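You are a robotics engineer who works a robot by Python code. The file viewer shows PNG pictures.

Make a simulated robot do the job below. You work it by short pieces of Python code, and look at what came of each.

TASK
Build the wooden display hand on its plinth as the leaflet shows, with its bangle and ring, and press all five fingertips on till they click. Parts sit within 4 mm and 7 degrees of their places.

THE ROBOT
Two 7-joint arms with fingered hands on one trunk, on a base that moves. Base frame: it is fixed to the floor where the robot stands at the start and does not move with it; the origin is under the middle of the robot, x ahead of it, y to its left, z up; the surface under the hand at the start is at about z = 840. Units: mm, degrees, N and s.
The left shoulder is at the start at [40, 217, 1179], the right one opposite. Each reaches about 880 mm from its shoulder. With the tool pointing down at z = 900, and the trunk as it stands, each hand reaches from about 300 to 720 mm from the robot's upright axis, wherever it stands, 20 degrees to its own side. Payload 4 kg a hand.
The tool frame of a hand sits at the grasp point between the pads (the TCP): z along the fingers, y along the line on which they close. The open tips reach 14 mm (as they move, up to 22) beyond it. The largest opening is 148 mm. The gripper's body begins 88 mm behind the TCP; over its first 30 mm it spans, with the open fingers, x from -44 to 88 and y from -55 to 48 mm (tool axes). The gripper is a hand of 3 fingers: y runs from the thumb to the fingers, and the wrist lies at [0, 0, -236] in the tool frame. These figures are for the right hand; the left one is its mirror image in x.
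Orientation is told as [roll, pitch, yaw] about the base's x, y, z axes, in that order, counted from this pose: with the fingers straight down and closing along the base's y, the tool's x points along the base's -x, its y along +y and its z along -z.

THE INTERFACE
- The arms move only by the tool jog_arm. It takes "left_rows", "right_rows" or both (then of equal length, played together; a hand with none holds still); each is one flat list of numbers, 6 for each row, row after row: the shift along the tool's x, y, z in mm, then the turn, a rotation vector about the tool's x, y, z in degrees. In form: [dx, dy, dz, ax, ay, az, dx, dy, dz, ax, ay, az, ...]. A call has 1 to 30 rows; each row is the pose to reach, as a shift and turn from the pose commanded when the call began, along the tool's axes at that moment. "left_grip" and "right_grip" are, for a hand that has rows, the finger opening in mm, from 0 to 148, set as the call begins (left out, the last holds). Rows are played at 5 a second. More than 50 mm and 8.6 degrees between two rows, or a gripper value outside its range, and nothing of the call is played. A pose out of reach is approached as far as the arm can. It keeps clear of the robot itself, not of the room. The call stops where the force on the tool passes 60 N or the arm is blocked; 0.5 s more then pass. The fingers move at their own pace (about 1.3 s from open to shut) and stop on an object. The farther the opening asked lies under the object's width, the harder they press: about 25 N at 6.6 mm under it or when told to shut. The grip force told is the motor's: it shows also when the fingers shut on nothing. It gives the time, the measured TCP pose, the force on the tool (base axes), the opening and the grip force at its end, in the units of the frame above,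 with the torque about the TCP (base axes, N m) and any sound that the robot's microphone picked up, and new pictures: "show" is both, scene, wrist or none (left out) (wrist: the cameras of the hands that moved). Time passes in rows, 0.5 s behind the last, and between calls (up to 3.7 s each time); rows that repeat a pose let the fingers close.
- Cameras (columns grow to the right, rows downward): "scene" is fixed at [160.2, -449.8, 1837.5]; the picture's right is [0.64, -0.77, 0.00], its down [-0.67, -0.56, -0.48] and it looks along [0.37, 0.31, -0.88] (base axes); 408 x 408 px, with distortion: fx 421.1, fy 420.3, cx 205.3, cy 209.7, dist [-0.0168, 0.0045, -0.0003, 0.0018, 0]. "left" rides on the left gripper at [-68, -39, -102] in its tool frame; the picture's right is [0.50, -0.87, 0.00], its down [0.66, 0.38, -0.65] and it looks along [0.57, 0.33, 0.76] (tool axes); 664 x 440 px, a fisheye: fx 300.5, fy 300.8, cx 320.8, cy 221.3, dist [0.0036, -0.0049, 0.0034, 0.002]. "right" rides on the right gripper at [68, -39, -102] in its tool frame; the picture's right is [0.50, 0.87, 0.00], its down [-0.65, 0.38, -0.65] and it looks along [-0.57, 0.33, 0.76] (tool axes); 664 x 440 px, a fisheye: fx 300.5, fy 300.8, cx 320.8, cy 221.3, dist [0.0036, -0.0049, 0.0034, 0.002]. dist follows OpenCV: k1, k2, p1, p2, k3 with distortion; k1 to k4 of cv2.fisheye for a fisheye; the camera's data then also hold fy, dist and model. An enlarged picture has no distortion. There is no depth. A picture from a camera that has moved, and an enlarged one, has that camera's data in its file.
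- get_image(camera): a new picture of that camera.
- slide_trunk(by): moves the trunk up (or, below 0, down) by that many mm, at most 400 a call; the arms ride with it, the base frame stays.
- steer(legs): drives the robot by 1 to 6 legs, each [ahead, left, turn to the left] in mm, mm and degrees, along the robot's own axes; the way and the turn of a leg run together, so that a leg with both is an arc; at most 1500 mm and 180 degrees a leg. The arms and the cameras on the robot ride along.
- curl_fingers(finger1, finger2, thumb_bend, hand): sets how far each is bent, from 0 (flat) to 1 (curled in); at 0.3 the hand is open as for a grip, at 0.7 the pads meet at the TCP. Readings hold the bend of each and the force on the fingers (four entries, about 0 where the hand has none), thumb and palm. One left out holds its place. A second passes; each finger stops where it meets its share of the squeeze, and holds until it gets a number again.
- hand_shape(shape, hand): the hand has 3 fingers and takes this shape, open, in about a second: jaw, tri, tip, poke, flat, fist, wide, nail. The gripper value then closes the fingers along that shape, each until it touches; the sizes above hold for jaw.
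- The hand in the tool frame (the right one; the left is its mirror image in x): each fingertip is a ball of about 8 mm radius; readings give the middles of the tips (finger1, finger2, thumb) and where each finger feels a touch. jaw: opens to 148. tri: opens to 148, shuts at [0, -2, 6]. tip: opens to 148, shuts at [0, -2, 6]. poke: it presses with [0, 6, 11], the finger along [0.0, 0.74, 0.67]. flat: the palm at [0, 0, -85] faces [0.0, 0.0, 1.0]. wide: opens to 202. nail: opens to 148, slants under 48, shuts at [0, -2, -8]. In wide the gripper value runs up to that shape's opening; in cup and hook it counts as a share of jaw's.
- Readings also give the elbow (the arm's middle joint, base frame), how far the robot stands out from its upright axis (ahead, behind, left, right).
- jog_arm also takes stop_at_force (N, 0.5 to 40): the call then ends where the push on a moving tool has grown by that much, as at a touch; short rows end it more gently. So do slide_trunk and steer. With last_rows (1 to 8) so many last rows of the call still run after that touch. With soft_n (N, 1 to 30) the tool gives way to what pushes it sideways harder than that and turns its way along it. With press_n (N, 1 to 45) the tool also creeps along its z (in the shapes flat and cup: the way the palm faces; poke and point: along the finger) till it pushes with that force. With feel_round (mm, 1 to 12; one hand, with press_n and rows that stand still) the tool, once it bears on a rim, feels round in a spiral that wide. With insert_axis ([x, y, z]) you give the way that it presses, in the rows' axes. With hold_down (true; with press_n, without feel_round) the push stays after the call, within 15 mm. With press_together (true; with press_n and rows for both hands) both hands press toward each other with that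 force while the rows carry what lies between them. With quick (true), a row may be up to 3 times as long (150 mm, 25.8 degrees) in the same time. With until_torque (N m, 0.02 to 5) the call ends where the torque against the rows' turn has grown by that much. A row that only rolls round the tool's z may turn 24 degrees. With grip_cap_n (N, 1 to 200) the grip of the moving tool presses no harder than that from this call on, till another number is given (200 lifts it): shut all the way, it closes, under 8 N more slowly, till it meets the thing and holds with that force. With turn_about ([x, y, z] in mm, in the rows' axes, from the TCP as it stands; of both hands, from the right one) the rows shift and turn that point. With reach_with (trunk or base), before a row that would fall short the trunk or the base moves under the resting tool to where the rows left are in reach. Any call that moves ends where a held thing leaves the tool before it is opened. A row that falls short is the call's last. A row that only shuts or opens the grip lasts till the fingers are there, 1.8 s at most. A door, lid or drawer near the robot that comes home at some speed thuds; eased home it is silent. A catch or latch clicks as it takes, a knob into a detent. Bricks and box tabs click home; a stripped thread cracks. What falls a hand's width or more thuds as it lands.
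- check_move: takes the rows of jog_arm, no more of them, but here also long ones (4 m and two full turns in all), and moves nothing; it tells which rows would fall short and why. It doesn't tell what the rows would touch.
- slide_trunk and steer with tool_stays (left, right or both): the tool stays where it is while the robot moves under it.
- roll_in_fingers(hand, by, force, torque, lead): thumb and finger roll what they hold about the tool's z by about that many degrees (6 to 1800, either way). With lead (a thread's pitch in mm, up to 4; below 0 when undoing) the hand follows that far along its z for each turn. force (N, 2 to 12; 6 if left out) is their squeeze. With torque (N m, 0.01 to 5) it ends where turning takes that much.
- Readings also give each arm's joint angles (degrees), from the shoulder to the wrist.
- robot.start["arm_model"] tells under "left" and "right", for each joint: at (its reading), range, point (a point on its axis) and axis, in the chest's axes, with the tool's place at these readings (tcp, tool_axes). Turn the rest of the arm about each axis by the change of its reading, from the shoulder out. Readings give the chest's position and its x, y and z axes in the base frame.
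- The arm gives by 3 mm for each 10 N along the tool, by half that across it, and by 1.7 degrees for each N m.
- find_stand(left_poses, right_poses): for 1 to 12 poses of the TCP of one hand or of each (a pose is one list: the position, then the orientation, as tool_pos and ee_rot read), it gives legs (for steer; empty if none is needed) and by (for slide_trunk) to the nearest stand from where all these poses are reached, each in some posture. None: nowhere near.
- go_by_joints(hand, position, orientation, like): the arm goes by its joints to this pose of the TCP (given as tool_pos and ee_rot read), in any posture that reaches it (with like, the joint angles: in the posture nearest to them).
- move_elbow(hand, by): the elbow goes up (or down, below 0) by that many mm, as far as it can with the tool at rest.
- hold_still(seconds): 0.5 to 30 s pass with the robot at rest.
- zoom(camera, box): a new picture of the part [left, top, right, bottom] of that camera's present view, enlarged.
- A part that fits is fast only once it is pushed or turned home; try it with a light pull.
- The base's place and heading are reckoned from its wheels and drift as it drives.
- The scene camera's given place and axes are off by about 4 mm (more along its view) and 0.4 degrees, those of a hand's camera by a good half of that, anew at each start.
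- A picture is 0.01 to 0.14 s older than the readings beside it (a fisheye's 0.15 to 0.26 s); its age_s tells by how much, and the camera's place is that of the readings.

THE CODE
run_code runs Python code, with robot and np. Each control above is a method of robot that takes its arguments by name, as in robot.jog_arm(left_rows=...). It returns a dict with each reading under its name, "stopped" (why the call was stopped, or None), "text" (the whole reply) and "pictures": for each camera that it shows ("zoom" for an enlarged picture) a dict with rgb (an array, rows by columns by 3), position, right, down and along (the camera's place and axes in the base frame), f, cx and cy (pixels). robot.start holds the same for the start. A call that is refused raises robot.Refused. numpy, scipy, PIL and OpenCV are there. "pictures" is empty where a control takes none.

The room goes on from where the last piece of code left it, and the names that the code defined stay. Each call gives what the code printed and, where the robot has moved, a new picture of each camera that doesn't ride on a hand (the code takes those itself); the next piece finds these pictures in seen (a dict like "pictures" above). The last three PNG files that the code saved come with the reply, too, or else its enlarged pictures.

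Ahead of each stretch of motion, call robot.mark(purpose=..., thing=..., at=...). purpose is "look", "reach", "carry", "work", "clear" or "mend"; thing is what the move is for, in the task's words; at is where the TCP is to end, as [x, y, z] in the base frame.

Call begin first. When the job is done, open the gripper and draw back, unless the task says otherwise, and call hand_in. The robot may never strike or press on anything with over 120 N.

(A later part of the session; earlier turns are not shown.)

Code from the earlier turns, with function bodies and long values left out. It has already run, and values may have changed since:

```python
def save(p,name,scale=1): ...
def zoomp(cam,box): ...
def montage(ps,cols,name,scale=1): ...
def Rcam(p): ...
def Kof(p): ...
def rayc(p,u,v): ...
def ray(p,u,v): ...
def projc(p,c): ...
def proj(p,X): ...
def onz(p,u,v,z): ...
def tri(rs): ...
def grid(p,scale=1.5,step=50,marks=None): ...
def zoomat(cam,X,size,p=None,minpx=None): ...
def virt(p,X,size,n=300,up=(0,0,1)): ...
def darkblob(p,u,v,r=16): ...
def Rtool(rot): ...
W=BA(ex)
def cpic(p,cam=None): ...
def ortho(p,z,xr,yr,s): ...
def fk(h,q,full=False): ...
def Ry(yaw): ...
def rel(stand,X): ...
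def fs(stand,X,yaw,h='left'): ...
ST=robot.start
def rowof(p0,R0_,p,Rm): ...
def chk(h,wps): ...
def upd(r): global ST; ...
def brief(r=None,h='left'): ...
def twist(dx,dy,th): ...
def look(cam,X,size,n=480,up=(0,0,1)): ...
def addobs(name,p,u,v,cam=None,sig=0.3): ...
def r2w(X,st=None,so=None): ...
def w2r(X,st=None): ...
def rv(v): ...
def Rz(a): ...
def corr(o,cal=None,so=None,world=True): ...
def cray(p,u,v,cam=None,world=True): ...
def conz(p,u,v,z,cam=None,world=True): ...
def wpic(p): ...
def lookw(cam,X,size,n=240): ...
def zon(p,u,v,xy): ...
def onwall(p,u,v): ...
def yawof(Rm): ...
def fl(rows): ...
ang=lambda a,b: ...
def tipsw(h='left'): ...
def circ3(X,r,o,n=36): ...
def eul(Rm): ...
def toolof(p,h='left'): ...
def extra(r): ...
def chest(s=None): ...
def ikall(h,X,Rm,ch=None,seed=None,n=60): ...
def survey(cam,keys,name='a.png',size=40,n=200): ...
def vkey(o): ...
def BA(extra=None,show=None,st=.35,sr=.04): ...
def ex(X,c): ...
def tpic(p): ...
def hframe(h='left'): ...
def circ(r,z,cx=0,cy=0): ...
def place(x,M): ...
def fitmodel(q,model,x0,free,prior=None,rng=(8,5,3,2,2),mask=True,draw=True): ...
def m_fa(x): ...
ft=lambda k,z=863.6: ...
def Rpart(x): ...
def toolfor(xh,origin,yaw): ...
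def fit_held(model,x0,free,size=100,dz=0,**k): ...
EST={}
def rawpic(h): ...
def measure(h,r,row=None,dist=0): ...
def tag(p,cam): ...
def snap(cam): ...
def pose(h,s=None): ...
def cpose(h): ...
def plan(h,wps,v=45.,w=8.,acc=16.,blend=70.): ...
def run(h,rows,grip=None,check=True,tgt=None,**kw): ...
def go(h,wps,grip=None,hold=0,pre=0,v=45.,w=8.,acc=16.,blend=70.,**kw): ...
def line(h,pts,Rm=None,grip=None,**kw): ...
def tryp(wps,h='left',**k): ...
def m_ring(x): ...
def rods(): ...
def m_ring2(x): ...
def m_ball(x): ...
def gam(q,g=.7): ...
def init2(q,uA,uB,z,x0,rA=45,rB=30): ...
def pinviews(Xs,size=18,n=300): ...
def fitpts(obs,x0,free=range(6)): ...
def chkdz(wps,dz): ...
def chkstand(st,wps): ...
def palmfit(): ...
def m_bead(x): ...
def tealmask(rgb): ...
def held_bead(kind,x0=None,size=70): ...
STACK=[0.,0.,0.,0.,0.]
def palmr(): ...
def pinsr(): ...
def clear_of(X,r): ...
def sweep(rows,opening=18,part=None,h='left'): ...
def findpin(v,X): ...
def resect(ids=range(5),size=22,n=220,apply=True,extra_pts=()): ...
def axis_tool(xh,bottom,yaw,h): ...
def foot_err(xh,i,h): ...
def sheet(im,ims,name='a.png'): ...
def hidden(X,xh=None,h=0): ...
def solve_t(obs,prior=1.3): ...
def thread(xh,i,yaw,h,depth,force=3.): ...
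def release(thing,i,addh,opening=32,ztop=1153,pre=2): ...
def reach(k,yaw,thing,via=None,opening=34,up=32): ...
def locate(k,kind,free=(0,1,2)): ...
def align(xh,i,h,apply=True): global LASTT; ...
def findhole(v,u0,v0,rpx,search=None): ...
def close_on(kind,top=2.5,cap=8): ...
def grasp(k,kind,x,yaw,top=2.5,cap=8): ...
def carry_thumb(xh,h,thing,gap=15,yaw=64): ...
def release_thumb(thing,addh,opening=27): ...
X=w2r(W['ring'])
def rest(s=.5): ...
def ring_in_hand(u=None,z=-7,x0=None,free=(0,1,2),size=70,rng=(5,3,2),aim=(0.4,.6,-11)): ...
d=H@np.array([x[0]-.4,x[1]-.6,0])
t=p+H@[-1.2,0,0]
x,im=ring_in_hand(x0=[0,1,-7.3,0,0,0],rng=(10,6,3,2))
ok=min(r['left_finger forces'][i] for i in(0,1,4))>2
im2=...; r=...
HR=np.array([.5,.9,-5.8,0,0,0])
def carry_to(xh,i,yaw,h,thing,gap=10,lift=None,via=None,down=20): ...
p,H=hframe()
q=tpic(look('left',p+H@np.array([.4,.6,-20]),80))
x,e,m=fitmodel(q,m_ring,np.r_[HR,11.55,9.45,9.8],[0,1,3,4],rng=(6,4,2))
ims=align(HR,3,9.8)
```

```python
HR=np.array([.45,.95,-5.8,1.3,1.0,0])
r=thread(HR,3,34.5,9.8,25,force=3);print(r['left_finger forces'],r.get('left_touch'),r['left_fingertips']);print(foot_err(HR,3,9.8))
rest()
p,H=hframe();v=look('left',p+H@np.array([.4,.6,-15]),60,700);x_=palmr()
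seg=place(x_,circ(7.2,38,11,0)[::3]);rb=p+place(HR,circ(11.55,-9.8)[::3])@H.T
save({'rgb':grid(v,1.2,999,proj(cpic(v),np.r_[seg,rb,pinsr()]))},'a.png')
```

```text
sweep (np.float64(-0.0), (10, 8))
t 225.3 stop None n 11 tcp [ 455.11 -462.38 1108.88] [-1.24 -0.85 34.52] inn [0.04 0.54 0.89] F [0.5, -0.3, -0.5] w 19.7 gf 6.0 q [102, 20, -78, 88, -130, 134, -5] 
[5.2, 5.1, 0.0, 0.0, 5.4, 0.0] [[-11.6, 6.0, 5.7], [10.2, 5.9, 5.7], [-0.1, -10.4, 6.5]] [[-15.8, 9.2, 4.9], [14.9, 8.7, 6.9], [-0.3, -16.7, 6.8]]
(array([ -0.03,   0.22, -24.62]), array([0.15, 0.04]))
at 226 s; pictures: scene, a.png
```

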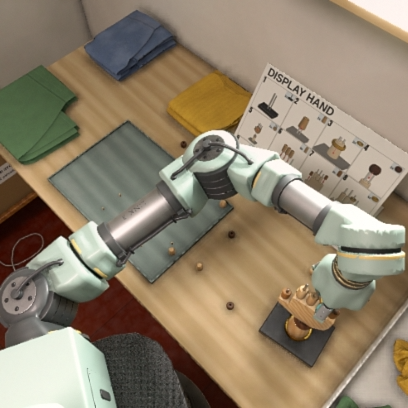

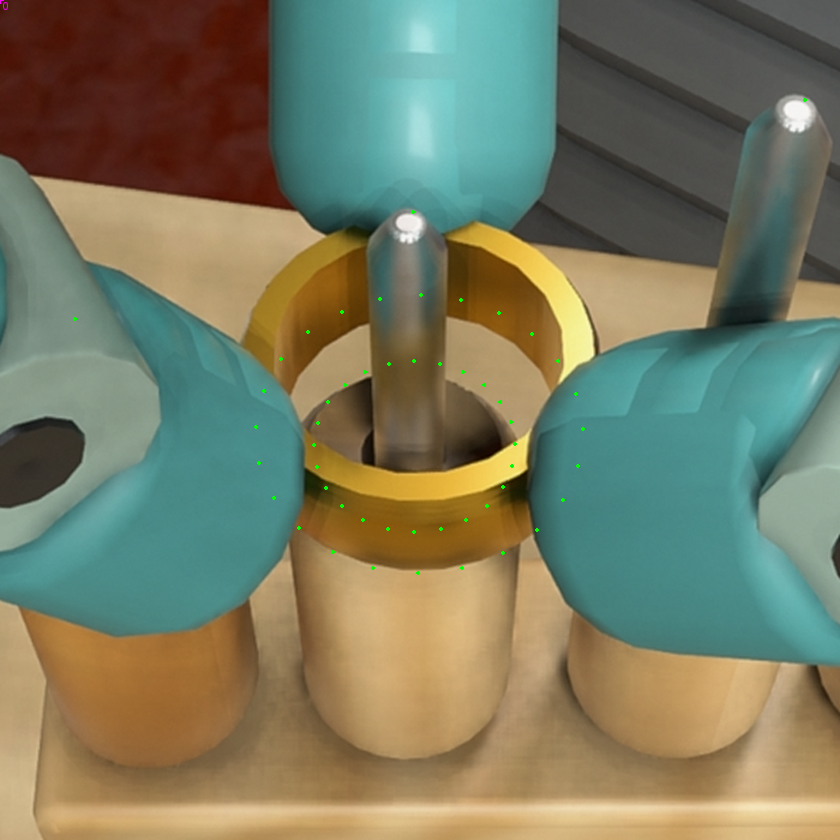

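```python
P_=pinsr();t,res=solve_t([(v,(407.5/1.2,222/1.2),P_[3]),(v,(796/1.2,109/1.2),P_[2])]);print(t,res)
EST['left']['p']+=t;snap('left');print(foot_err(HR,3,9.8))
tt,Rm=axis_tool(HR,P_[3]+[0,-.25,0],34.5,9.8);g=foot_err(HR,3,9.8)[0][2]
r=line('left',[tt+[0,0,z] for z in (g,g-1.2,g-2.4,g-3.4,g-4.4,g-5.4,g-6.2)],Rm,stop_at_force=2.5);print(r['left_finger forces'],r.get('left_touch'),r['left_fingertips']);print(foot_err(HR,3,9.8))
rest()
p,H=hframe();v=look('left',p+H@np.array([.4,.6,-15]),60,700)
save({'rgb':grid(v,1.2,999,proj(cpic(v),pinsr()))},'a.png')
```

```text
[-0.24  0.32  0.66] [0.09, 0.09]
(array([ -0.23,   0.66, -23.78]), array([0.14, 0.05]))
t 227.9 stop stopped in row 7 (left hand): the force on the tool changed by as much as was asked; the commanded pose now lies on the row's line, as far along as the tool got n 7 tcp [ 455.98 -462.56 1104.7 ] [-1.25 -0.92 34.48] inn [0. 0. 0.] F [-0.3, -0.3, 0.7] w 21.1 gf 5.7 q [102, 20, -78, 88, -130, 134, -5] {'stopped in row 7 (left hand)': "the force on the tool changed by as much as was asked; the commanded pose now lies on the row's line, as far along as the tool got"}
[7.1, 5.5, 0.0, 0.1, 5.8, 0.0] [[-10.9, 6.5, 7.1], [9.4, 6.5, 6.2], [-0.5, -11.1, 4.5]] [[-15.8, 9.2, 4.9], [14.9, 8.7, 6.9], [0.5, -15.9, 4.9]]
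(array([  0.86,   0.05, -28.8 ]), array([0.1, 0. ]))
at 228 s; pictures: scene, a.png
```

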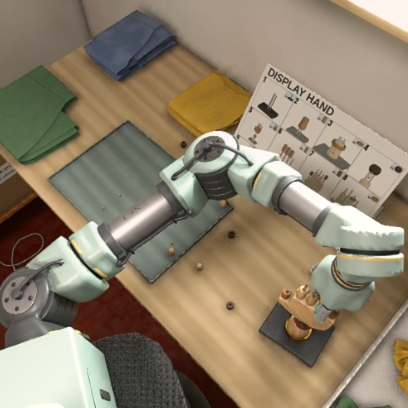

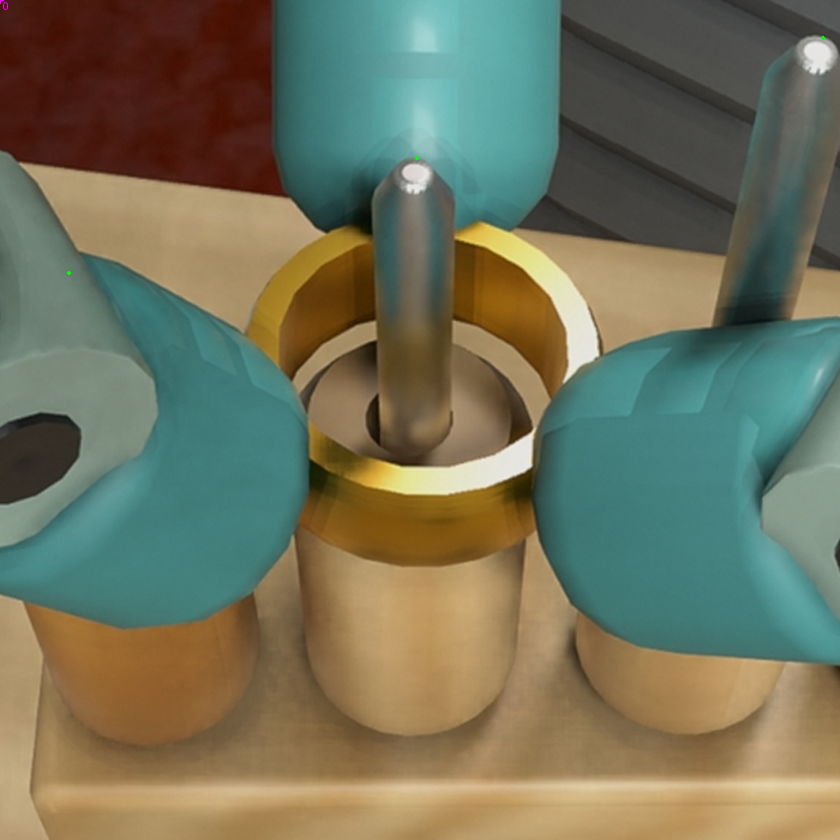

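```python
p,Rm=cpose('left');t=p+[0,-.9,0]
line('left',[t,t],Rm)
v=release('the ring',3,0,opening=27,pre=3)
v2=look('left',place(palmr(),np.array([[11,0,20.]]))[0],75,600)
montage([v,v2],2,'a.png')
```

```text
t 229.0 stop None n 2 tcp [ 455.52 -463.2  1104.63] [-1.27 -0.99 34.47] inn [-0.04  0.47  0.3 ] F [0.0, -0.8, 0.5] w 19.9 gf 5.8 q [102, 20, -78, 88, -130, 134, -5] 
t 231.5 stop None n 8 tcp [ 455.43 -462.5  1153.05] [-0.17 -0.31 34.43] inn [-0.19  1.4   0.11] F [-0.3, 0.1, -0.1] w 26.5 gf 0.0 q [109, 18, -80, 82, -126, 137, -10]
at 232 s; pictures: scene, a.png
```

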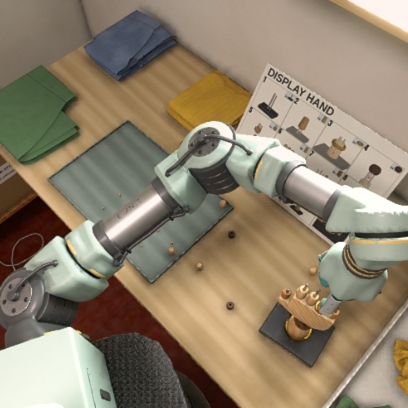

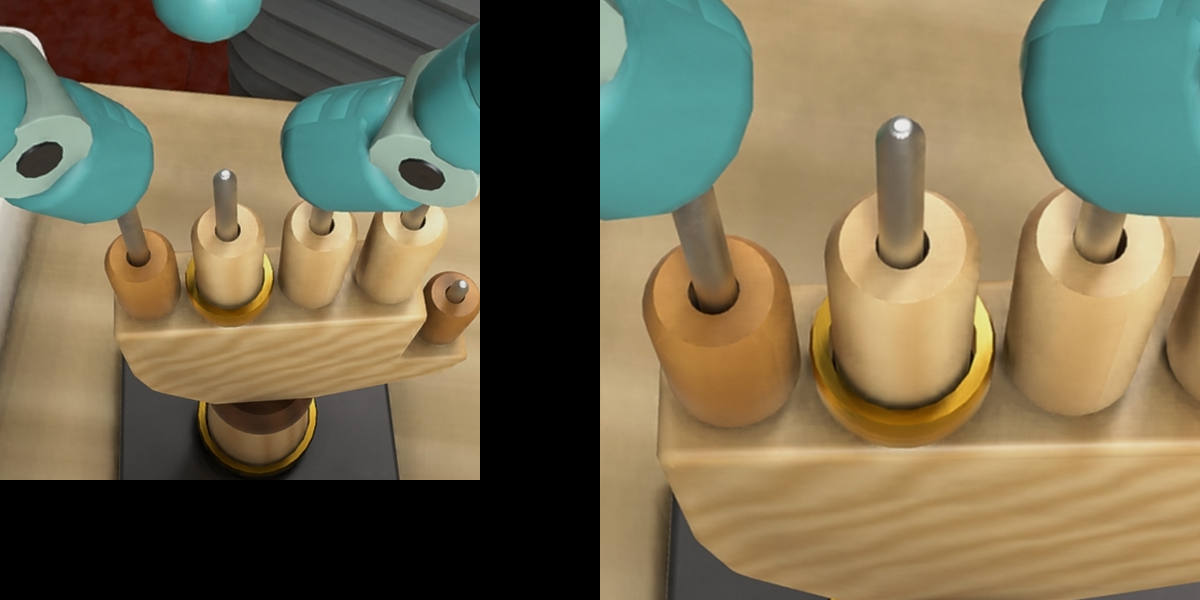

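```python
def reach(k,yaw,thing,via=None,opening=34,up=32):
    X=w2r(W[k]);p,Rm=pose('left');y0=yawof(Rm);d=(X-p)[:2];Ld=np.linalg.norm(d);d/=Ld
    wp=[(np.r_[p[:2]+d*min(110,Ld*.75),p[2]+6],y0+(yaw-y0)*.25)]+(via or [])+[(X+np.r_[-d*8,130],y0+(yaw-y0)*.93),(X+[0,0,up],yaw)]
    bl=[45]+[120]*len(via or [])+[70];rows=plan('left',wp,blend=bl);s=sweep(rows,opening);print('sweep',s,len(rows));assert s[0]>5
    robot.mark(purpose='reach',thing=thing,at=[float(X[0]),float(X[1]),float(X[2]-3)])
    go('left',wp,blend=bl,hold=2,grip=opening)
def grasp(k,kind,x,yaw,top=2.5,cap=8):
    c=x[:2]-Rz(yaw)[:2,:2]@[.4,.6];zt=(x[2]+w2r(W[k])[2])/2-top
    go('left',[([c[0],c[1],zt+15],yaw),([c[0],c[1],zt],yaw)],v=14,acc=8,blend=8,hold=3,grip=29)
    return close_on(kind,top,cap)
snap('scene');ks=['cap1','cap2','cap3','med3']
VS=[look('scene',W[k]+[6,-6,0],60,300) for k in ks]
montage([grid(v,1,50,[proj(wpic(v),W[k])]) for v,k in zip(VS,ks)],4,'b.png')
reach('dark3',34,'dark bead for the ring finger',up=36)
x,e,im=locate('dark3','dark');assert e<.5 and np.linalg.norm(x[:3]-w2r(W['dark3']))<5
HB,im0=grasp('dark3','dark',x,34,top=-0.8)
montage([im,im0],2,'a.png')
```

```text
sweep (np.float64(13.4), (0, 4)) 11
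t 234.9 stop None n 13 tcp [ 400.65 -299.83  893.03] [ 0.14  0.13 33.96] inn [ 1.3  -2.27 -0.61] F [-0.1, 0.4, 0.0] w 34.0 gf 0.1 q [72, 45, -78, 128, -141, 120, 14] 
located [ 399.97 -298.8   855.38] [ 0.39 -0.85 -2.16] e 0.23
t 236.4 stop None n 7 tcp [ 399.46 -299.12  857.38] [ 0.13  0.22 34.  ] inn [-0.9   0.72  0.21] F [0.3, 0.1, 0.1] w 28.8 gf 0.1 q [68, 45, -80, 127, -144, 116, 15] 
offset [-0.72 -1.21 -0.07] e 0.24
t 237.8 stop None n 4 tcp [ 399.5  -300.76  857.17] [ 0.02  0.17 33.93] inn [-0.09 -0.54 -0.3 ] F [-0.2, 0.2, 0.6] w 13.4 gf 8.5 q [68, 45, -80, 127, -144, 116, 15] 
[[-11.6, 7.1, 6.3], [13.5, 7.1, 5.3], [-0.1, -13.1, 4.9]] [6.3, 7.4, 0.0, 0.0, 6.6, 0.0]
held [-0.39  1.25  0.32 -1.35 -1.38] e 0.24
at 238 s; pictures: scene, b.png, a.png
```

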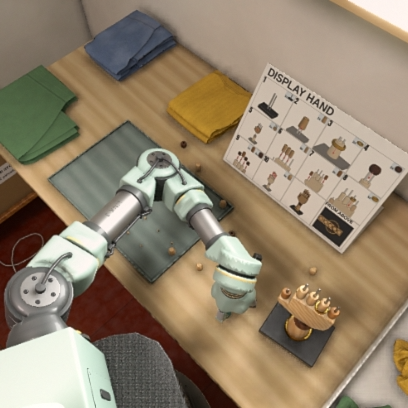

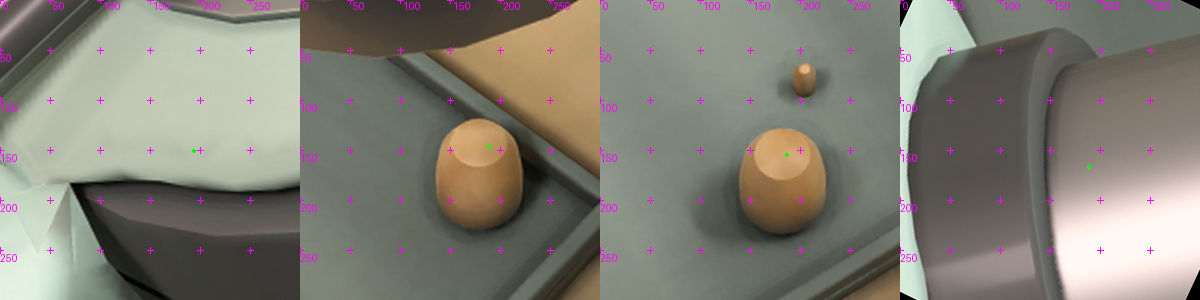

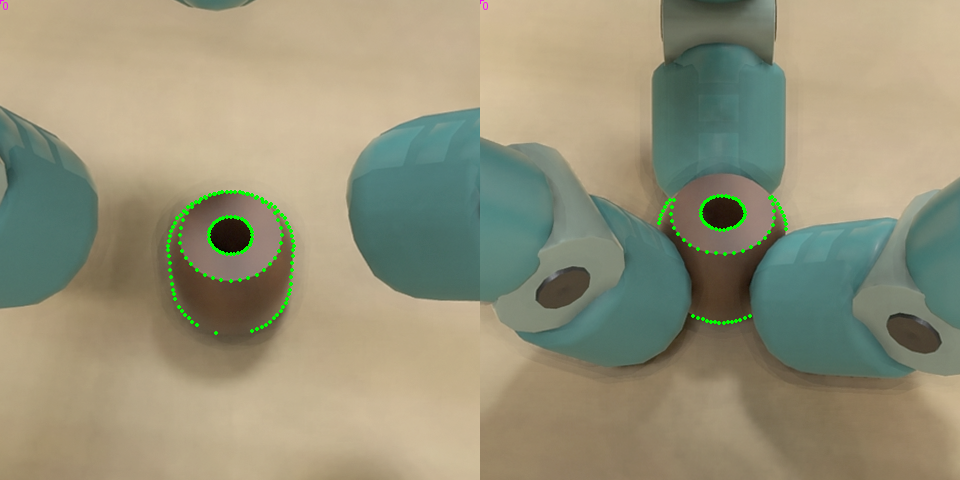

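```python
for k,v_,u in (('cap2',VS[1],(180,142)),('cap3',VS[2],(182,154))): W[k]=conz(v_,*u,W[k][2]);print(k,W[k])
snap('scene');VS2=[look('scene',W[k]+[6,-6,0],60,300) for k in ('cap1','med3')]
montage([grid(v,1,50,[proj(wpic(v),W[k])]) for v,k in zip(VS2,('cap1','med3'))],2,'b.png')
carry_to(HB,3,34,17,'dark bead onto the ring pin',gap=15,lift=240,down=24)
HB,im=held_bead('dark',HB);ims=align(HB,3,17);sheet(im,ims)
```

```text
cap2 [ 608.28 -115.43  869.6 ]
cap3 [ 417.76 -103.    869.64]
sweep (np.float64(10.9), (12, 4)) 13
t 241.7 stop None n 16 tcp [ 454.73 -464.1  1150.36] [ 1.29  0.86 33.86] inn [-1.62 -1.97  0.99] F [-1.1, -0.2, 0.3] w 13.0 gf 8.0 q [108, 18, -81, 80, -125, 137, -12] 
held [-0.63  1.18  0.24 -0.43 -0.68] e 0.24
align [-0.73 -0.12  0.38 -0.23] pins [0, 3] [0.01 0.  ]
foot [-2.41 -1.77 16.13] [ 0.63 -0.61] palm yaw -84.91
at 242 s; pictures: scene, b.png, a.png
```

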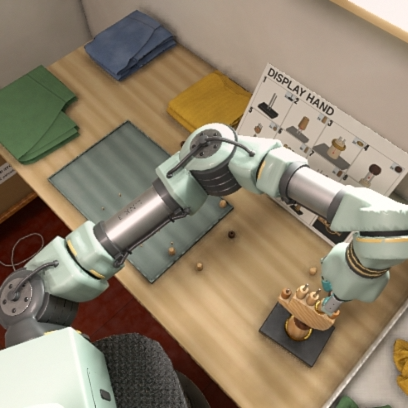

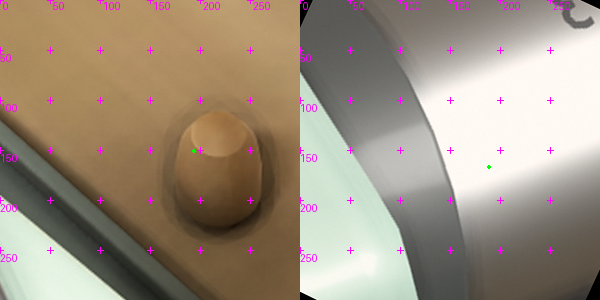

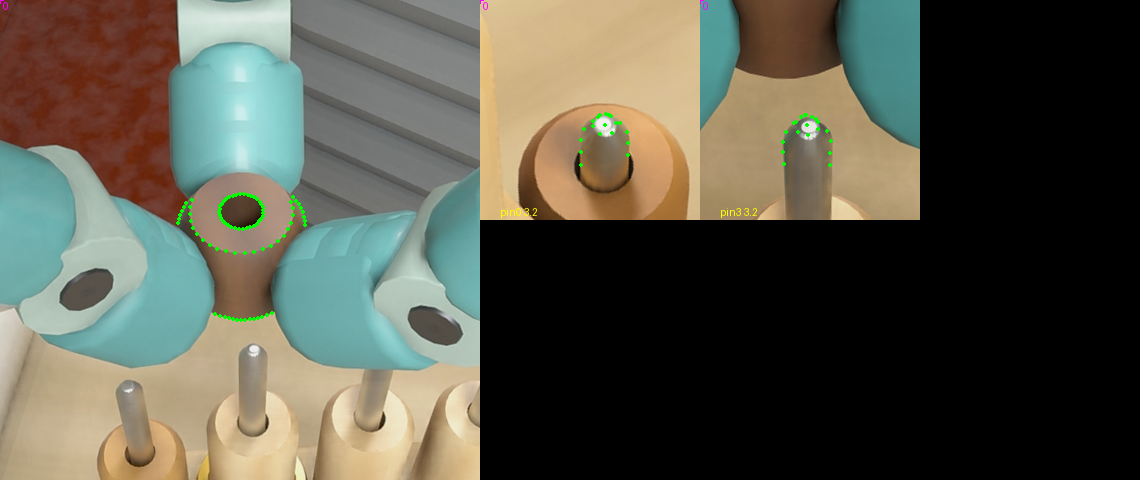

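```python
W['cap1']=conz(VS2[0],217,133,W['cap1'][2]);print(W['cap1'])
def thread(xh,i,yaw,h,depth,force=3.):
    t,Rm=axis_tool(xh,pinsr()[i],yaw,h);g=foot_err(xh,i,h)[0][2]
    ds=[g-2.5]+[d for d in (8.5,4.5,1.5,-1.2,-4,-7) if -depth+1<d<g-4]+list(np.arange(-11,-depth+1.5,-4.5))+[-depth]
    return line('left',[t+[0,0,d] for d in ds],Rm,stop_at_force=force)
r=thread(HB,3,34.5,17,24);print(r['left_finger forces'],foot_err(HB,3,17))
v0=look('left',pinsr()[3]-[0,0,15],80)
assert r['stopped'] is None
v=release('the dark bead',3,17,opening=26,pre=2)
reach('dark2',56,'dark bead for the index finger',up=36)
x,e,im=locate('dark2','dark');assert e<.5 and np.linalg.norm(x[:3]-w2r(W['dark2']))<5
HB,im0=grasp('dark2','dark',x,56,top=-0.8)
montage([v0,v,im0],3,'a.png')
```

```text
[659.22  16.79 863.56]
t 244.4 stop None n 11 tcp [ 456.77 -461.53 1110.75] [ 0.36  0.73 34.39] inn [1.27 1.7  0.28] F [0.3, -0.6, 0.1] w 13.4 gf 8.2 q [103, 20, -79, 86, -127, 133, -6] 
[6.7, 8.5, 0.0, 0.0, 6.5, 0.0] (array([  0.54,   0.7 , -23.88]), array([0.01, 0.08]))
t 246.8 stop None n 7 tcp [ 456.36 -461.34 1152.48] [-0.05  0.25 34.5 ] inn [-0.86  0.39 -1.07] F [-0.5, -0.8, -0.3] w 25.8 gf 0.0 q [109, 19, -81, 82, -125, 136, -10] 
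sweep (np.float64(14.0), (1, 0)) 12
t 250.6 stop None n 14 tcp [ 551.92 -181.68  892.58] [ 0.21  0.09 56.01] inn [ 2.64  2.05 -1.14] F [-0.5, -0.5, -1.0] w 34.0 gf 0.1 q [74, 63, -78, 106, -132, 109, 3] 
located [ 549.47 -182.73  856.45] [-0.17  0.72 -1.11] e 0.24
t 252.1 stop None n 7 tcp [ 548.99 -184.14  857.62] [-0.05 -0.02 56.01] inn [-1.32 -1.31 -0.34] F [-0.4, -0.1, -0.3] w 28.8 gf 0.0 q [70, 62, -78, 106, -134, 104, 6] 
offset [ 1.59 -0.49 -0.51] e 0.24
t 253.4 stop None n 4 tcp [ 550.11 -183.29  857.63] [-0.1  -0.1  56.02] inn [-0.38 -0.43  1.15] F [-1.2, 1.1, 0.5] w 12.9 gf 8.1 q [70, 62, -78, 106, -134, 104, 6] 
[[-12.9, 8.3, 6.4], [12.8, 7.5, 4.8], [0.5, -11.7, 4.7]] [7.7, 6.3, 0.1, 0.0, 6.9, 0.0]
held [-0.25  1.95 -0.55 -0.77  0.42] e 0.22
at 253 s; pictures: scene, a.png
```

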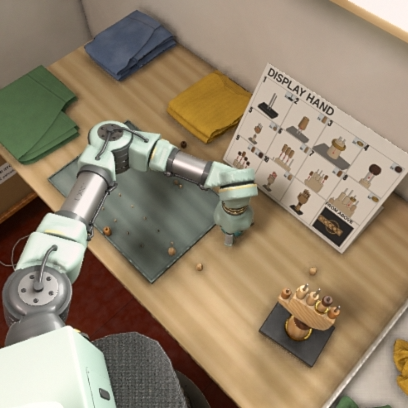

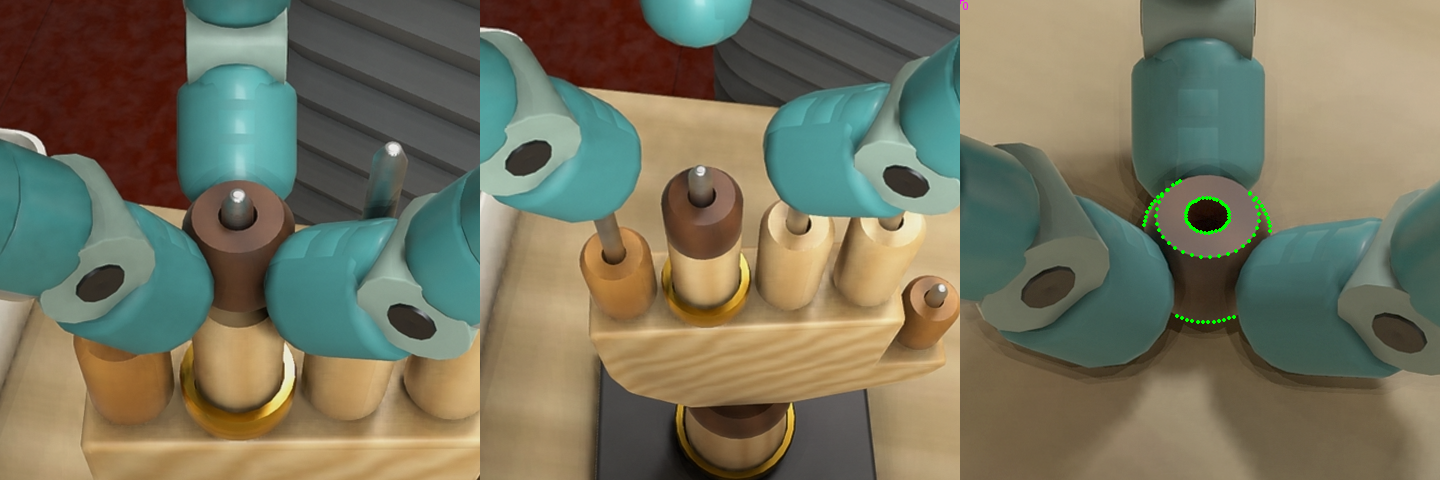

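```python
snap('scene');v_=look('scene',W['med3']+[2,-6,0],60,300);u=findhole(v_,*proj(wpic(v_),W['med3']),15,45);W['med3']=conz(v_,*u,W['med3'][2]);print(W['med3'])
save({'rgb':grid(v_,1,50,[u])},'b.png')
carry_to(HB,1,64,17,'dark bead onto the index pin',gap=15,lift=200,down=24)
HB,im=held_bead('dark',HB);ims=align(HB,1,17);sheet(im,ims)
```

```text
[350.75  61.11 873.71]
sweep (np.float64(14.6), (13, 14)) 14
t 257.7 stop None n 17 tcp [ 452.   -417.07 1150.38] [ 0.43 -0.47 63.97] inn [-1.29  1.56 -0.04] F [1.2, -0.1, -0.2] w 13.0 gf 8.0 q [106, 25, -77, 91, -129, 142, 19] 
held [0.45 1.72 0.01 0.54 1.08] e 0.08
align [-1.18 -1.    0.49  0.47] pins [0, 1] [0.08 0.02]
foot [-1.85  0.86 16.01] [1.14 0.13] palm yaw -84.43
at 258 s; pictures: scene, b.png, a.png
```

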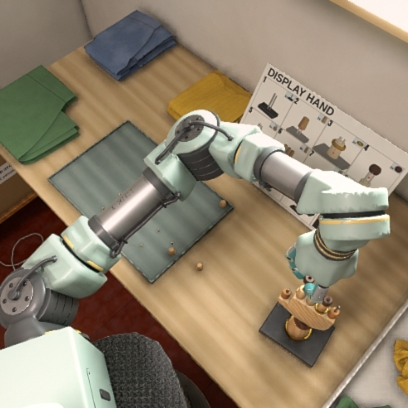

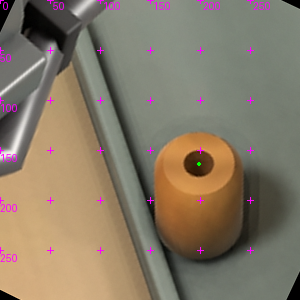

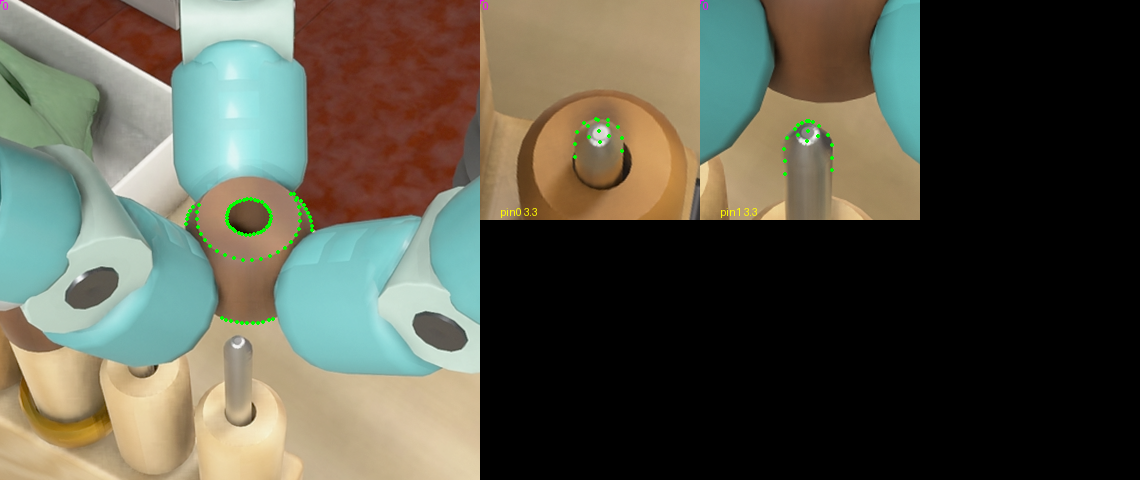

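```python
r=thread(HB,1,64.5,17,24);print(r['left_finger forces'],foot_err(HB,1,17))
v0=look('left',pinsr()[1]-[0,0,15],80)
assert r['stopped'] is None
v=release('the dark bead',1,17,opening=26,pre=2)
reach('dark1',30,'dark bead for the little finger',up=36,via=[([590,-90,1090],45)])
x,e,im=locate('dark1','dark');assert e<.5 and np.linalg.norm(x[:3]-w2r(W['dark1']))<5
HB,im0=grasp('dark1','dark',x,30,top=-0.8)
montage([v0,v,im0],3,'a.png')
```

```text
t 260.3 stop None n 11 tcp [ 453.07 -418.61 1110.85] [-0.44 -1.21 64.33] inn [ 1.71  0.81 -0.09] F [0.3, -0.4, -0.7] w 13.0 gf 7.8 q [102, 26, -76, 95, -131, 139, 23] 
[8.4, 6.1, 0.0, 0.0, 6.3, 0.0] (array([  0.72,   0.4 , -24.04]), array([ 0.04, -0.16]))
t 262.6 stop None n 7 tcp [ 453.09 -418.51 1153.57] [-0.06  0.01 64.43] inn [0.04 0.22 1.19] F [-0.7, -0.2, 0.3] w 26.2 gf 0.1 q [107, 25, -77, 90, -128, 141, 20] 
sweep (np.float64(19.2), (0, 0)) 18
t 267.7 stop None n 20 tcp [689.28 105.86 893.23] [ 0.1  -0.05 30.19] inn [-0.53 -0.68 -0.35] F [0.2, -0.3, -0.3] w 33.2 gf 0.1 q [87, 72, -99, 52, -113, 97, -80] 
located [689.37 107.08 856.93] [-0.41  0.59 -0.62] e 0.20
t 269.2 stop None n 7 tcp [690.04 106.52 857.34] [ 0.02  0.05 30.24] inn [ 1.23  0.26 -1.2 ] F [0.6, 0.0, -0.3] w 28.0 gf 0.2 q [81, 70, -97, 48, -108, 91, -80] 
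offset [-0.94  0.72  0.52] e 0.23
t 270.5 stop None n 4 tcp [688.9  106.58 857.37] [-0.06 -0.02 30.26] inn [ 0.07 -0.18 -1.09] F [0.7, 0.7, -0.1] w 11.7 gf 8.8 q [81, 70, -97, 49, -109, 91, -79] 
[[-13.0, 7.7, 4.9], [12.9, 7.8, 5.8], [0.2, -12.2, 5.2]] [6.2, 8.1, 0.1, 0.0, 7.2, 0.1]
held [-0.26  2.06  0.46  0.22 -2.21] e 0.24
at 271 s; pictures: scene, a.png
```

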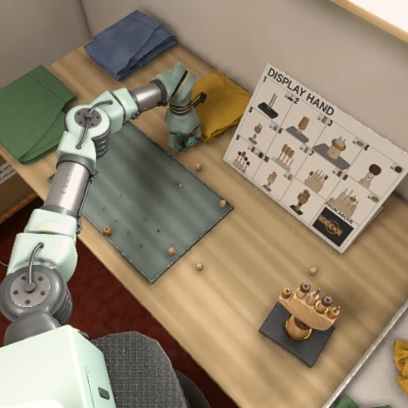

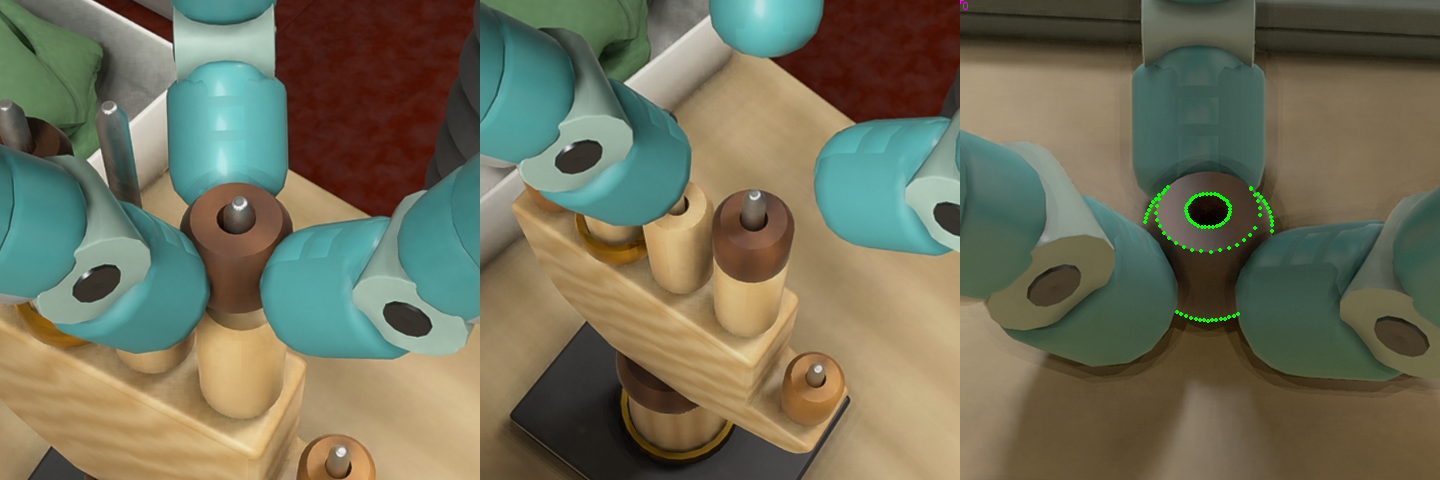

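```python
snap('scene');pw=np.array([r2w(X) for X in pinsr()]);PS=[look('scene',X+[4,-9,0],30,240) for X in pw]
us=[findpin(v,X)[0] for v,X in zip(PS,pw)]
montage([grid(v,1,999,[u,proj(wpic(v),X)]) for v,X,u in zip(PS,pw,us)],5,'b.png')
Q=np.array([conz(v,*u,X[2]) for v,u,X in zip(PS,us,pw)]);print(Q,ang(Q[0],Q[4]),ang(Q[1],Q[4]))
HB[3:5]*=.5
carry_to(HB,4,4,17,'dark bead onto the little pin',gap=15,lift=130,via=[([570,-110,1110],20)],down=24)
HB,im=held_bead('dark',HB);ims=align(HB,4,17);sheet(im,ims)
```

```text
[[ 455.19 -397.   1044.19]
 [ 457.18 -421.79 1117.89]
 [ 459.04 -443.85 1127.79]
 [ 460.48 -465.59 1117.89]
 [ 462.44 -487.68 1106.79]] -85.42570009025263 -85.43693268938102
sweep (np.float64(15.0), (20, 14)) 21
t 276.3 stop None n 24 tcp [ 456.23 -483.58 1139.29] [-0.13  1.15  3.86] inn [-1.46  2.1   1.03] F [0.5, 0.0, 0.5] w 11.7 gf 8.0 q [109, 16, -85, 78, -120, 130, -38] 
held [-0.61  1.97  0.3   1.09 -1.79] e 0.22
align [-0.33 -0.78  1.35 -1.24] pins [2, 4] [0.09 0.02]
foot [-1.17  1.44 17.16] [-0.57 -1.  ] palm yaw -85.67
at 276 s; pictures: scene, b.png, a.png
```

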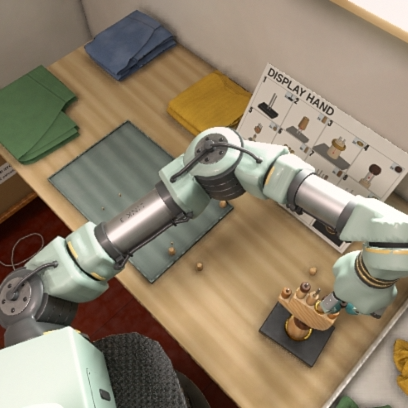

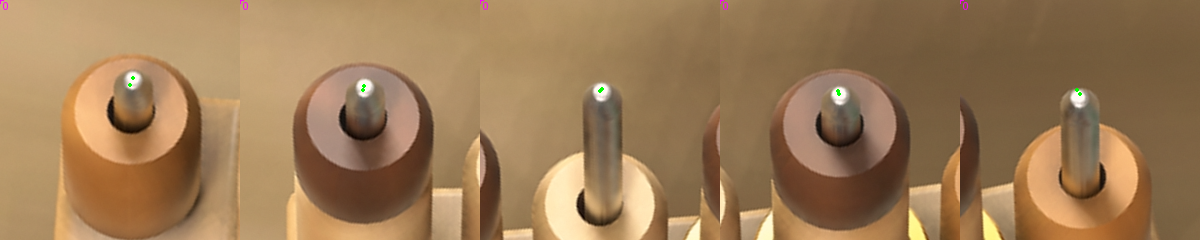

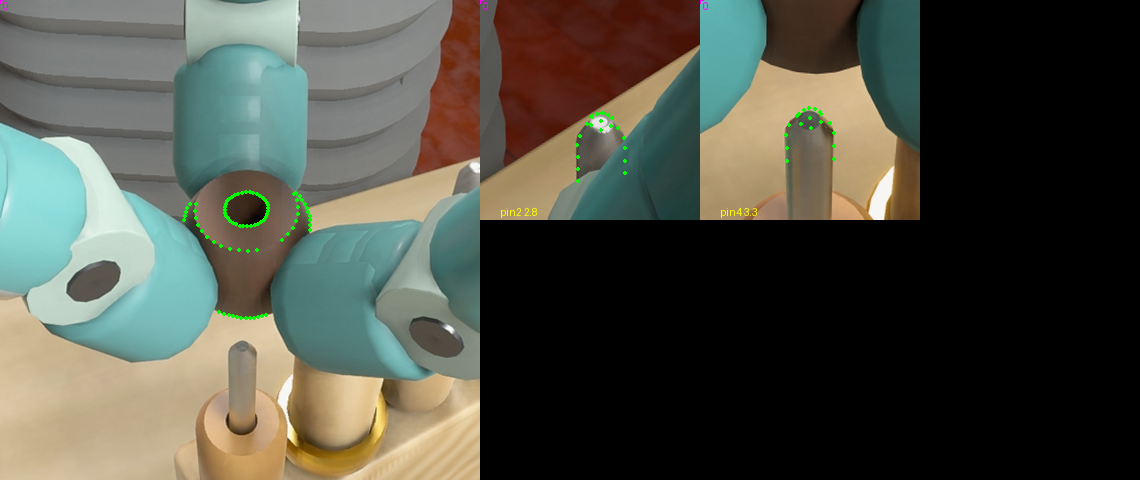

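```python
r=thread(HB,4,4.5,17,23);print(r['left_finger forces'],foot_err(HB,4,17))
v0=look('left',pinsr()[4]-[0,0,15],80)
assert r['stopped'] is None
v=release('the dark bead',4,17,opening=26,pre=2)
reach('med3',34,'medium segment for the middle finger',up=32,via=[([420,-130,1090],24)])
x,e,im=locate('med3','med');assert e<.5 and np.linalg.norm(x[:3]-w2r(W['med3']))<5
HB,im0=grasp('med3','med',x,34,top=0.8)
montage([v0,v,im0],3,'a.png')
```

```text
t 279.0 stop None n 11 tcp [ 457.06 -485.69 1100.15] [-0.87  1.59  4.41] inn [-0.46 -0.45 -0.83] F [1.1, -0.3, -0.4] w 11.7 gf 7.6 q [103, 17, -82, 82, -123, 127, -34] 
[6.3, 8.2, 0.0, 0.1, 6.6, 0.1] (array([ -0.14,  -0.12, -23.35]), array([-0.18, -0.23]))
t 281.5 stop None n 7 tcp [ 456.89 -485.46 1152.17] [-0.06  0.02  4.43] inn [-0.34  0.46 -1.66] F [0.9, 0.4, -0.8] w 26.5 gf 0.1 q [111, 15, -85, 76, -121, 131, -39] 
sweep (np.float64(14.2), (2, 8)) 18
t 286.4 stop None n 20 tcp [348.57  66.14 903.68] [-0.15  0.3  33.85] inn [ 2.44  0.96 -2.18] F [-0.1, 0.4, -0.5] w 34.0 gf 0.1 q [103, 121, -106, 140, -135, 112, -44] 
located [346.25  65.66 872.18] [-0.06  0.41 -1.53] e 0.24
t 287.9 stop None n 7 tcp [345.31  64.8  872.34] [-0.1   0.28 33.79] inn [-1.63 -0.25  0.34] F [0.2, 1.1, -0.9] w 29.4 gf 0.0 q [105, 122, -115, 140, -138, 107, -41] 
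offset [ 1.71 -0.06 -0.33] e 0.24
t 289.3 stop None n 4 tcp [346.29  65.24 872.44] [-0.16  0.21 33.72] inn [-1.06 -1.01  0.96] F [-0.5, -0.1, 0.3] w 14.1 gf 7.3 q [105, 122, -115, 139, -138, 107, -41] 
[[-13.8, 7.7, 5.2], [12.2, 7.4, 5.3], [0.2, -12.8, 5.0]] [6.3, 7.5, 0.0, 0.0, 7.2, 0.0]
held [ 0.24  1.71  0.19 -0.42 -0.84] e 0.23
at 289 s; pictures: scene, a.png
```

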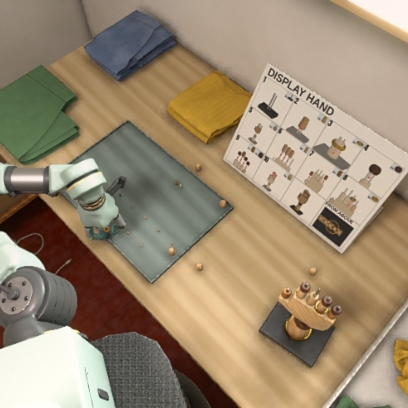

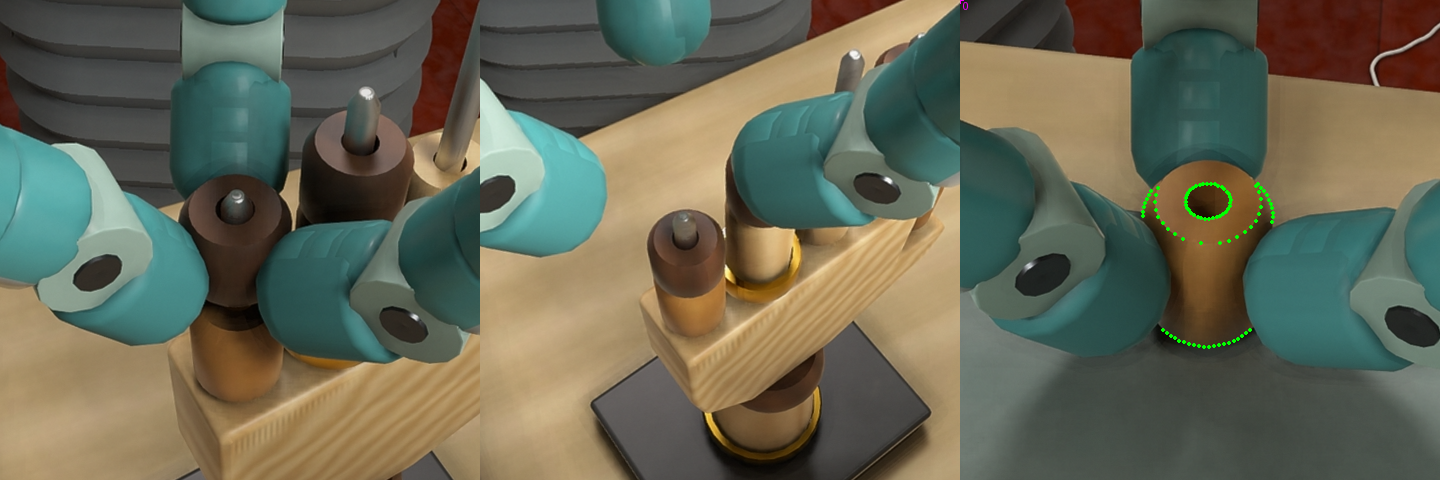

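```python
carry_to(HB,2,34,27,'medium segment onto the middle pin',gap=15,lift=120,via=[([440,-130,1120],34)],down=26)
HB,im=held_bead('med',HB);ims=align(HB,2,27);sheet(im,ims)
```

```text
sweep (np.float64(15.0), (17, 14)) 18
t 294.4 stop None n 21 tcp [ 454.64 -444.46 1167.9 ] [ 0.62  0.5  34.27] inn [ 0.63 -3.46 -1.83] F [1.2, 0.2, -0.4] w 14.5 gf 8.3 q [111, 21, -82, 83, -123, 138, -12] 
held [ 0.32  1.74  1.58  0.69 -0.23] e 0.04
align [-0.73 -0.79  0.42 -0.3 ] pins [0, 2, 4] [0.05 0.01 0.03]
foot [-0.59 -3.51 15.14] [ 0.96 -0.93] palm yaw -85.98
at 294 s; pictures: scene, a.png
```

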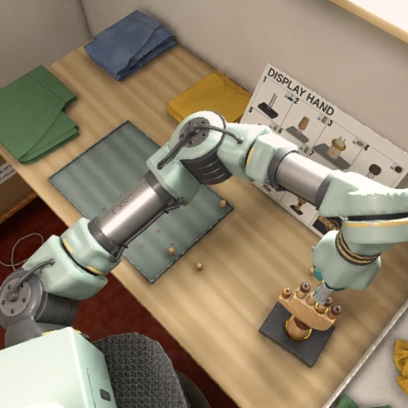

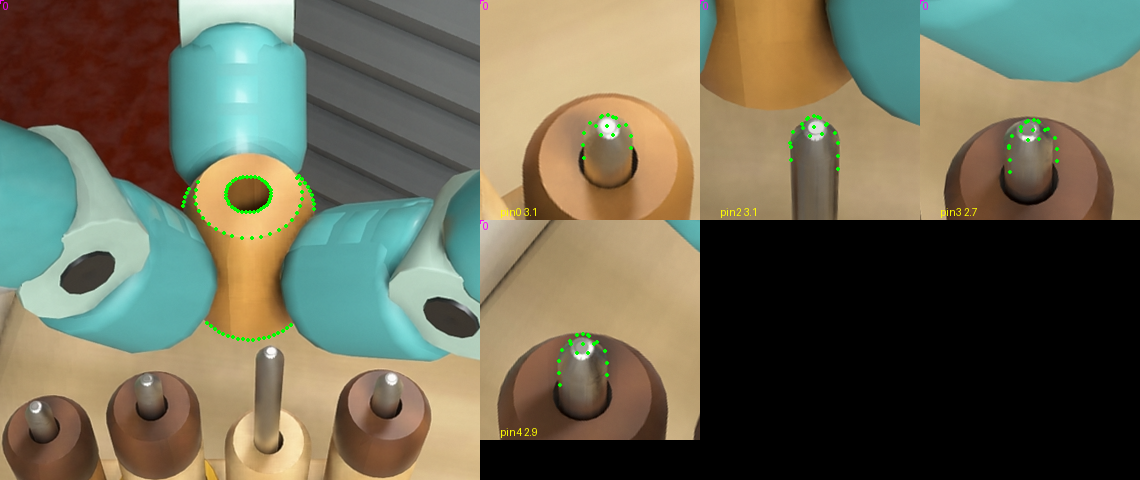

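```python
r=thread(HB,2,34.5,27,26);print(r['left_finger forces'],foot_err(HB,2,27))
v0=look('left',pinsr()[2]-[0,0,15],80)
assert r['stopped'] is None
v=release('the medium segment',2,27,opening=26,pre=3,ztop=1156)
reach('cap4',34,'fingertip for the middle finger',up=34)
X=w2r(W['cap4']);K1=look('left',X-[0,0,9],50,600)
snap('scene');K2=look('scene',W['cap5']+[4,-8,-8],50,600)
montage([v0,v],2,'a.png');montage([grid(K1,1,50,[proj(cpic(K1),X)]),grid(K2,1,50,[proj(wpic(K2),W['cap5'])])],2,'b.png')
```

```text
t 296.4 stop stopped in row 8 (left hand): the force on the tool changed by as much as was asked; the commanded pose now lies on the row's line, as far along as the tool got n 11 tcp [ 455.46 -438.09 1152.46] [-0.58  0.42 34.6 ] inn [0. 0. 0.] F [0.8, -0.1, 1.0] w 14.8 gf 8.4 q [108, 23, -79, 87, -126, 137, -9] {'stopped in row 8 (left hand)': "the force on the tool changed by as much as was asked; the commanded pose now lies on the row's line, as far along as the tool got"}
[6.4, 8.0, 0.1, 0.1, 7.4, 0.0] (array([ 1.28,  3.22, -0.77]), array([0.22, 0.02]))
Traceback (most recent call last):
  File "code115", line 4, in <module>
    assert r['stopped'] is None
           ^^^^^^^^^^^^^^^^^^^^
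AssertionError
at 296 s; pictures: scene, 947_zoom.png
```

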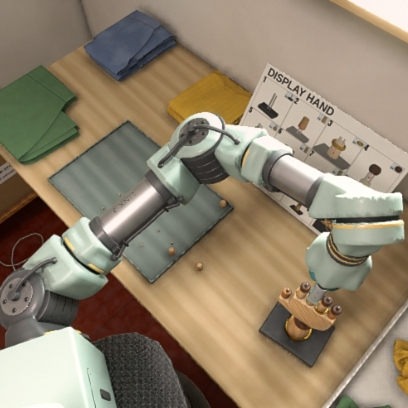

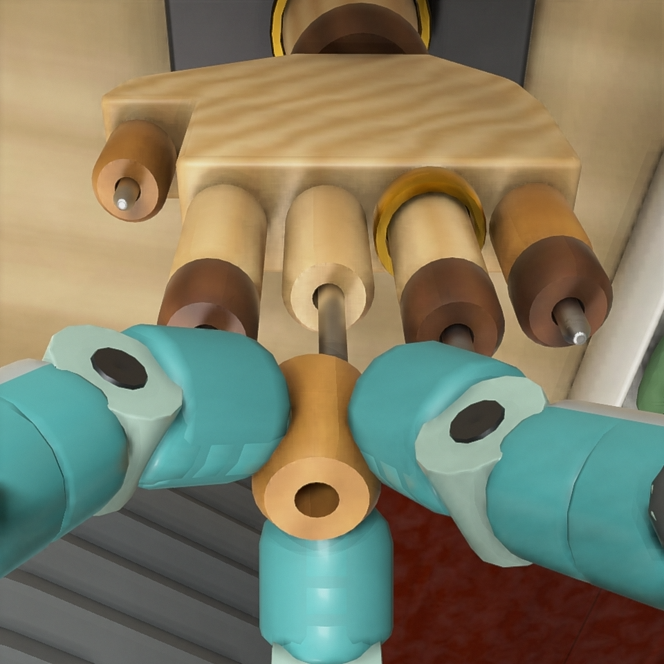

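```python
import inspect
print(HB, STACK)
print(pose('left'))
print(pinsr())
```

```text
[ 0.32  1.74  1.58  0.69 -0.23  0.    9.    7.2   3.   27.    3.06] [27.0, 55.0, 38.0, 55.0, 44.0]
(array([ 455.46, -438.09, 1152.46]), array([[-0.82, -0.57, -0.  ],
       [-0.57,  0.82, -0.01],
       [ 0.01, -0.01, -1.  ]]))
[[ 450.17 -392.75 1044.19]
 [ 451.86 -417.74 1117.89]
 [ 453.35 -439.69 1127.79]
 [ 454.84 -461.64 1117.89]
 [ 456.33 -483.59 1106.79]]
at 296 s; pictures: none, as the robot has not moved
```

```python
p,Rm=pose('left')
t,Rm2=axis_tool(HB,pinsr()[2]+[0,0,12],34.5,27)
print(p,t)
robot.mark(purpose='mend',thing='the medium segment that missed the middle pin',at=[float(t[0]),float(t[1]),float(t[2]-38)])
line('left',[p+[0,0,5],np.r_[(p[:2]+t[:2])/2,p[2]+10],t,t,t,t],Rm2)
HB,im=held_bead('med',HB); ims=align(HB,2,27); sheet(im,ims)
```

```text
[ 455.46 -438.09 1152.46] [ 454.08 -441.32 1165.23]
t 297.7 stop None n 6 tcp [ 453.75 -441.65 1164.91] [-0.56  0.35 34.62] inn [-0.58 -0.57 -0.56] F [0.1, 0.2, -0.2] w 14.8 gf 8.4 q [110, 22, -80, 85, -125, 138, -10] 
held [-0.06  1.97  2.05  1.19 -2.23] e 0.03
align [-0.32  0.08  1.04  0.24] pins [0, 2, 4] [0.11 0.05 0.12]
foot [-0.49  0.49 13.21] [-1.18 -1.59] palm yaw -85.73
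at 298 s; pictures: scene, a.png
```

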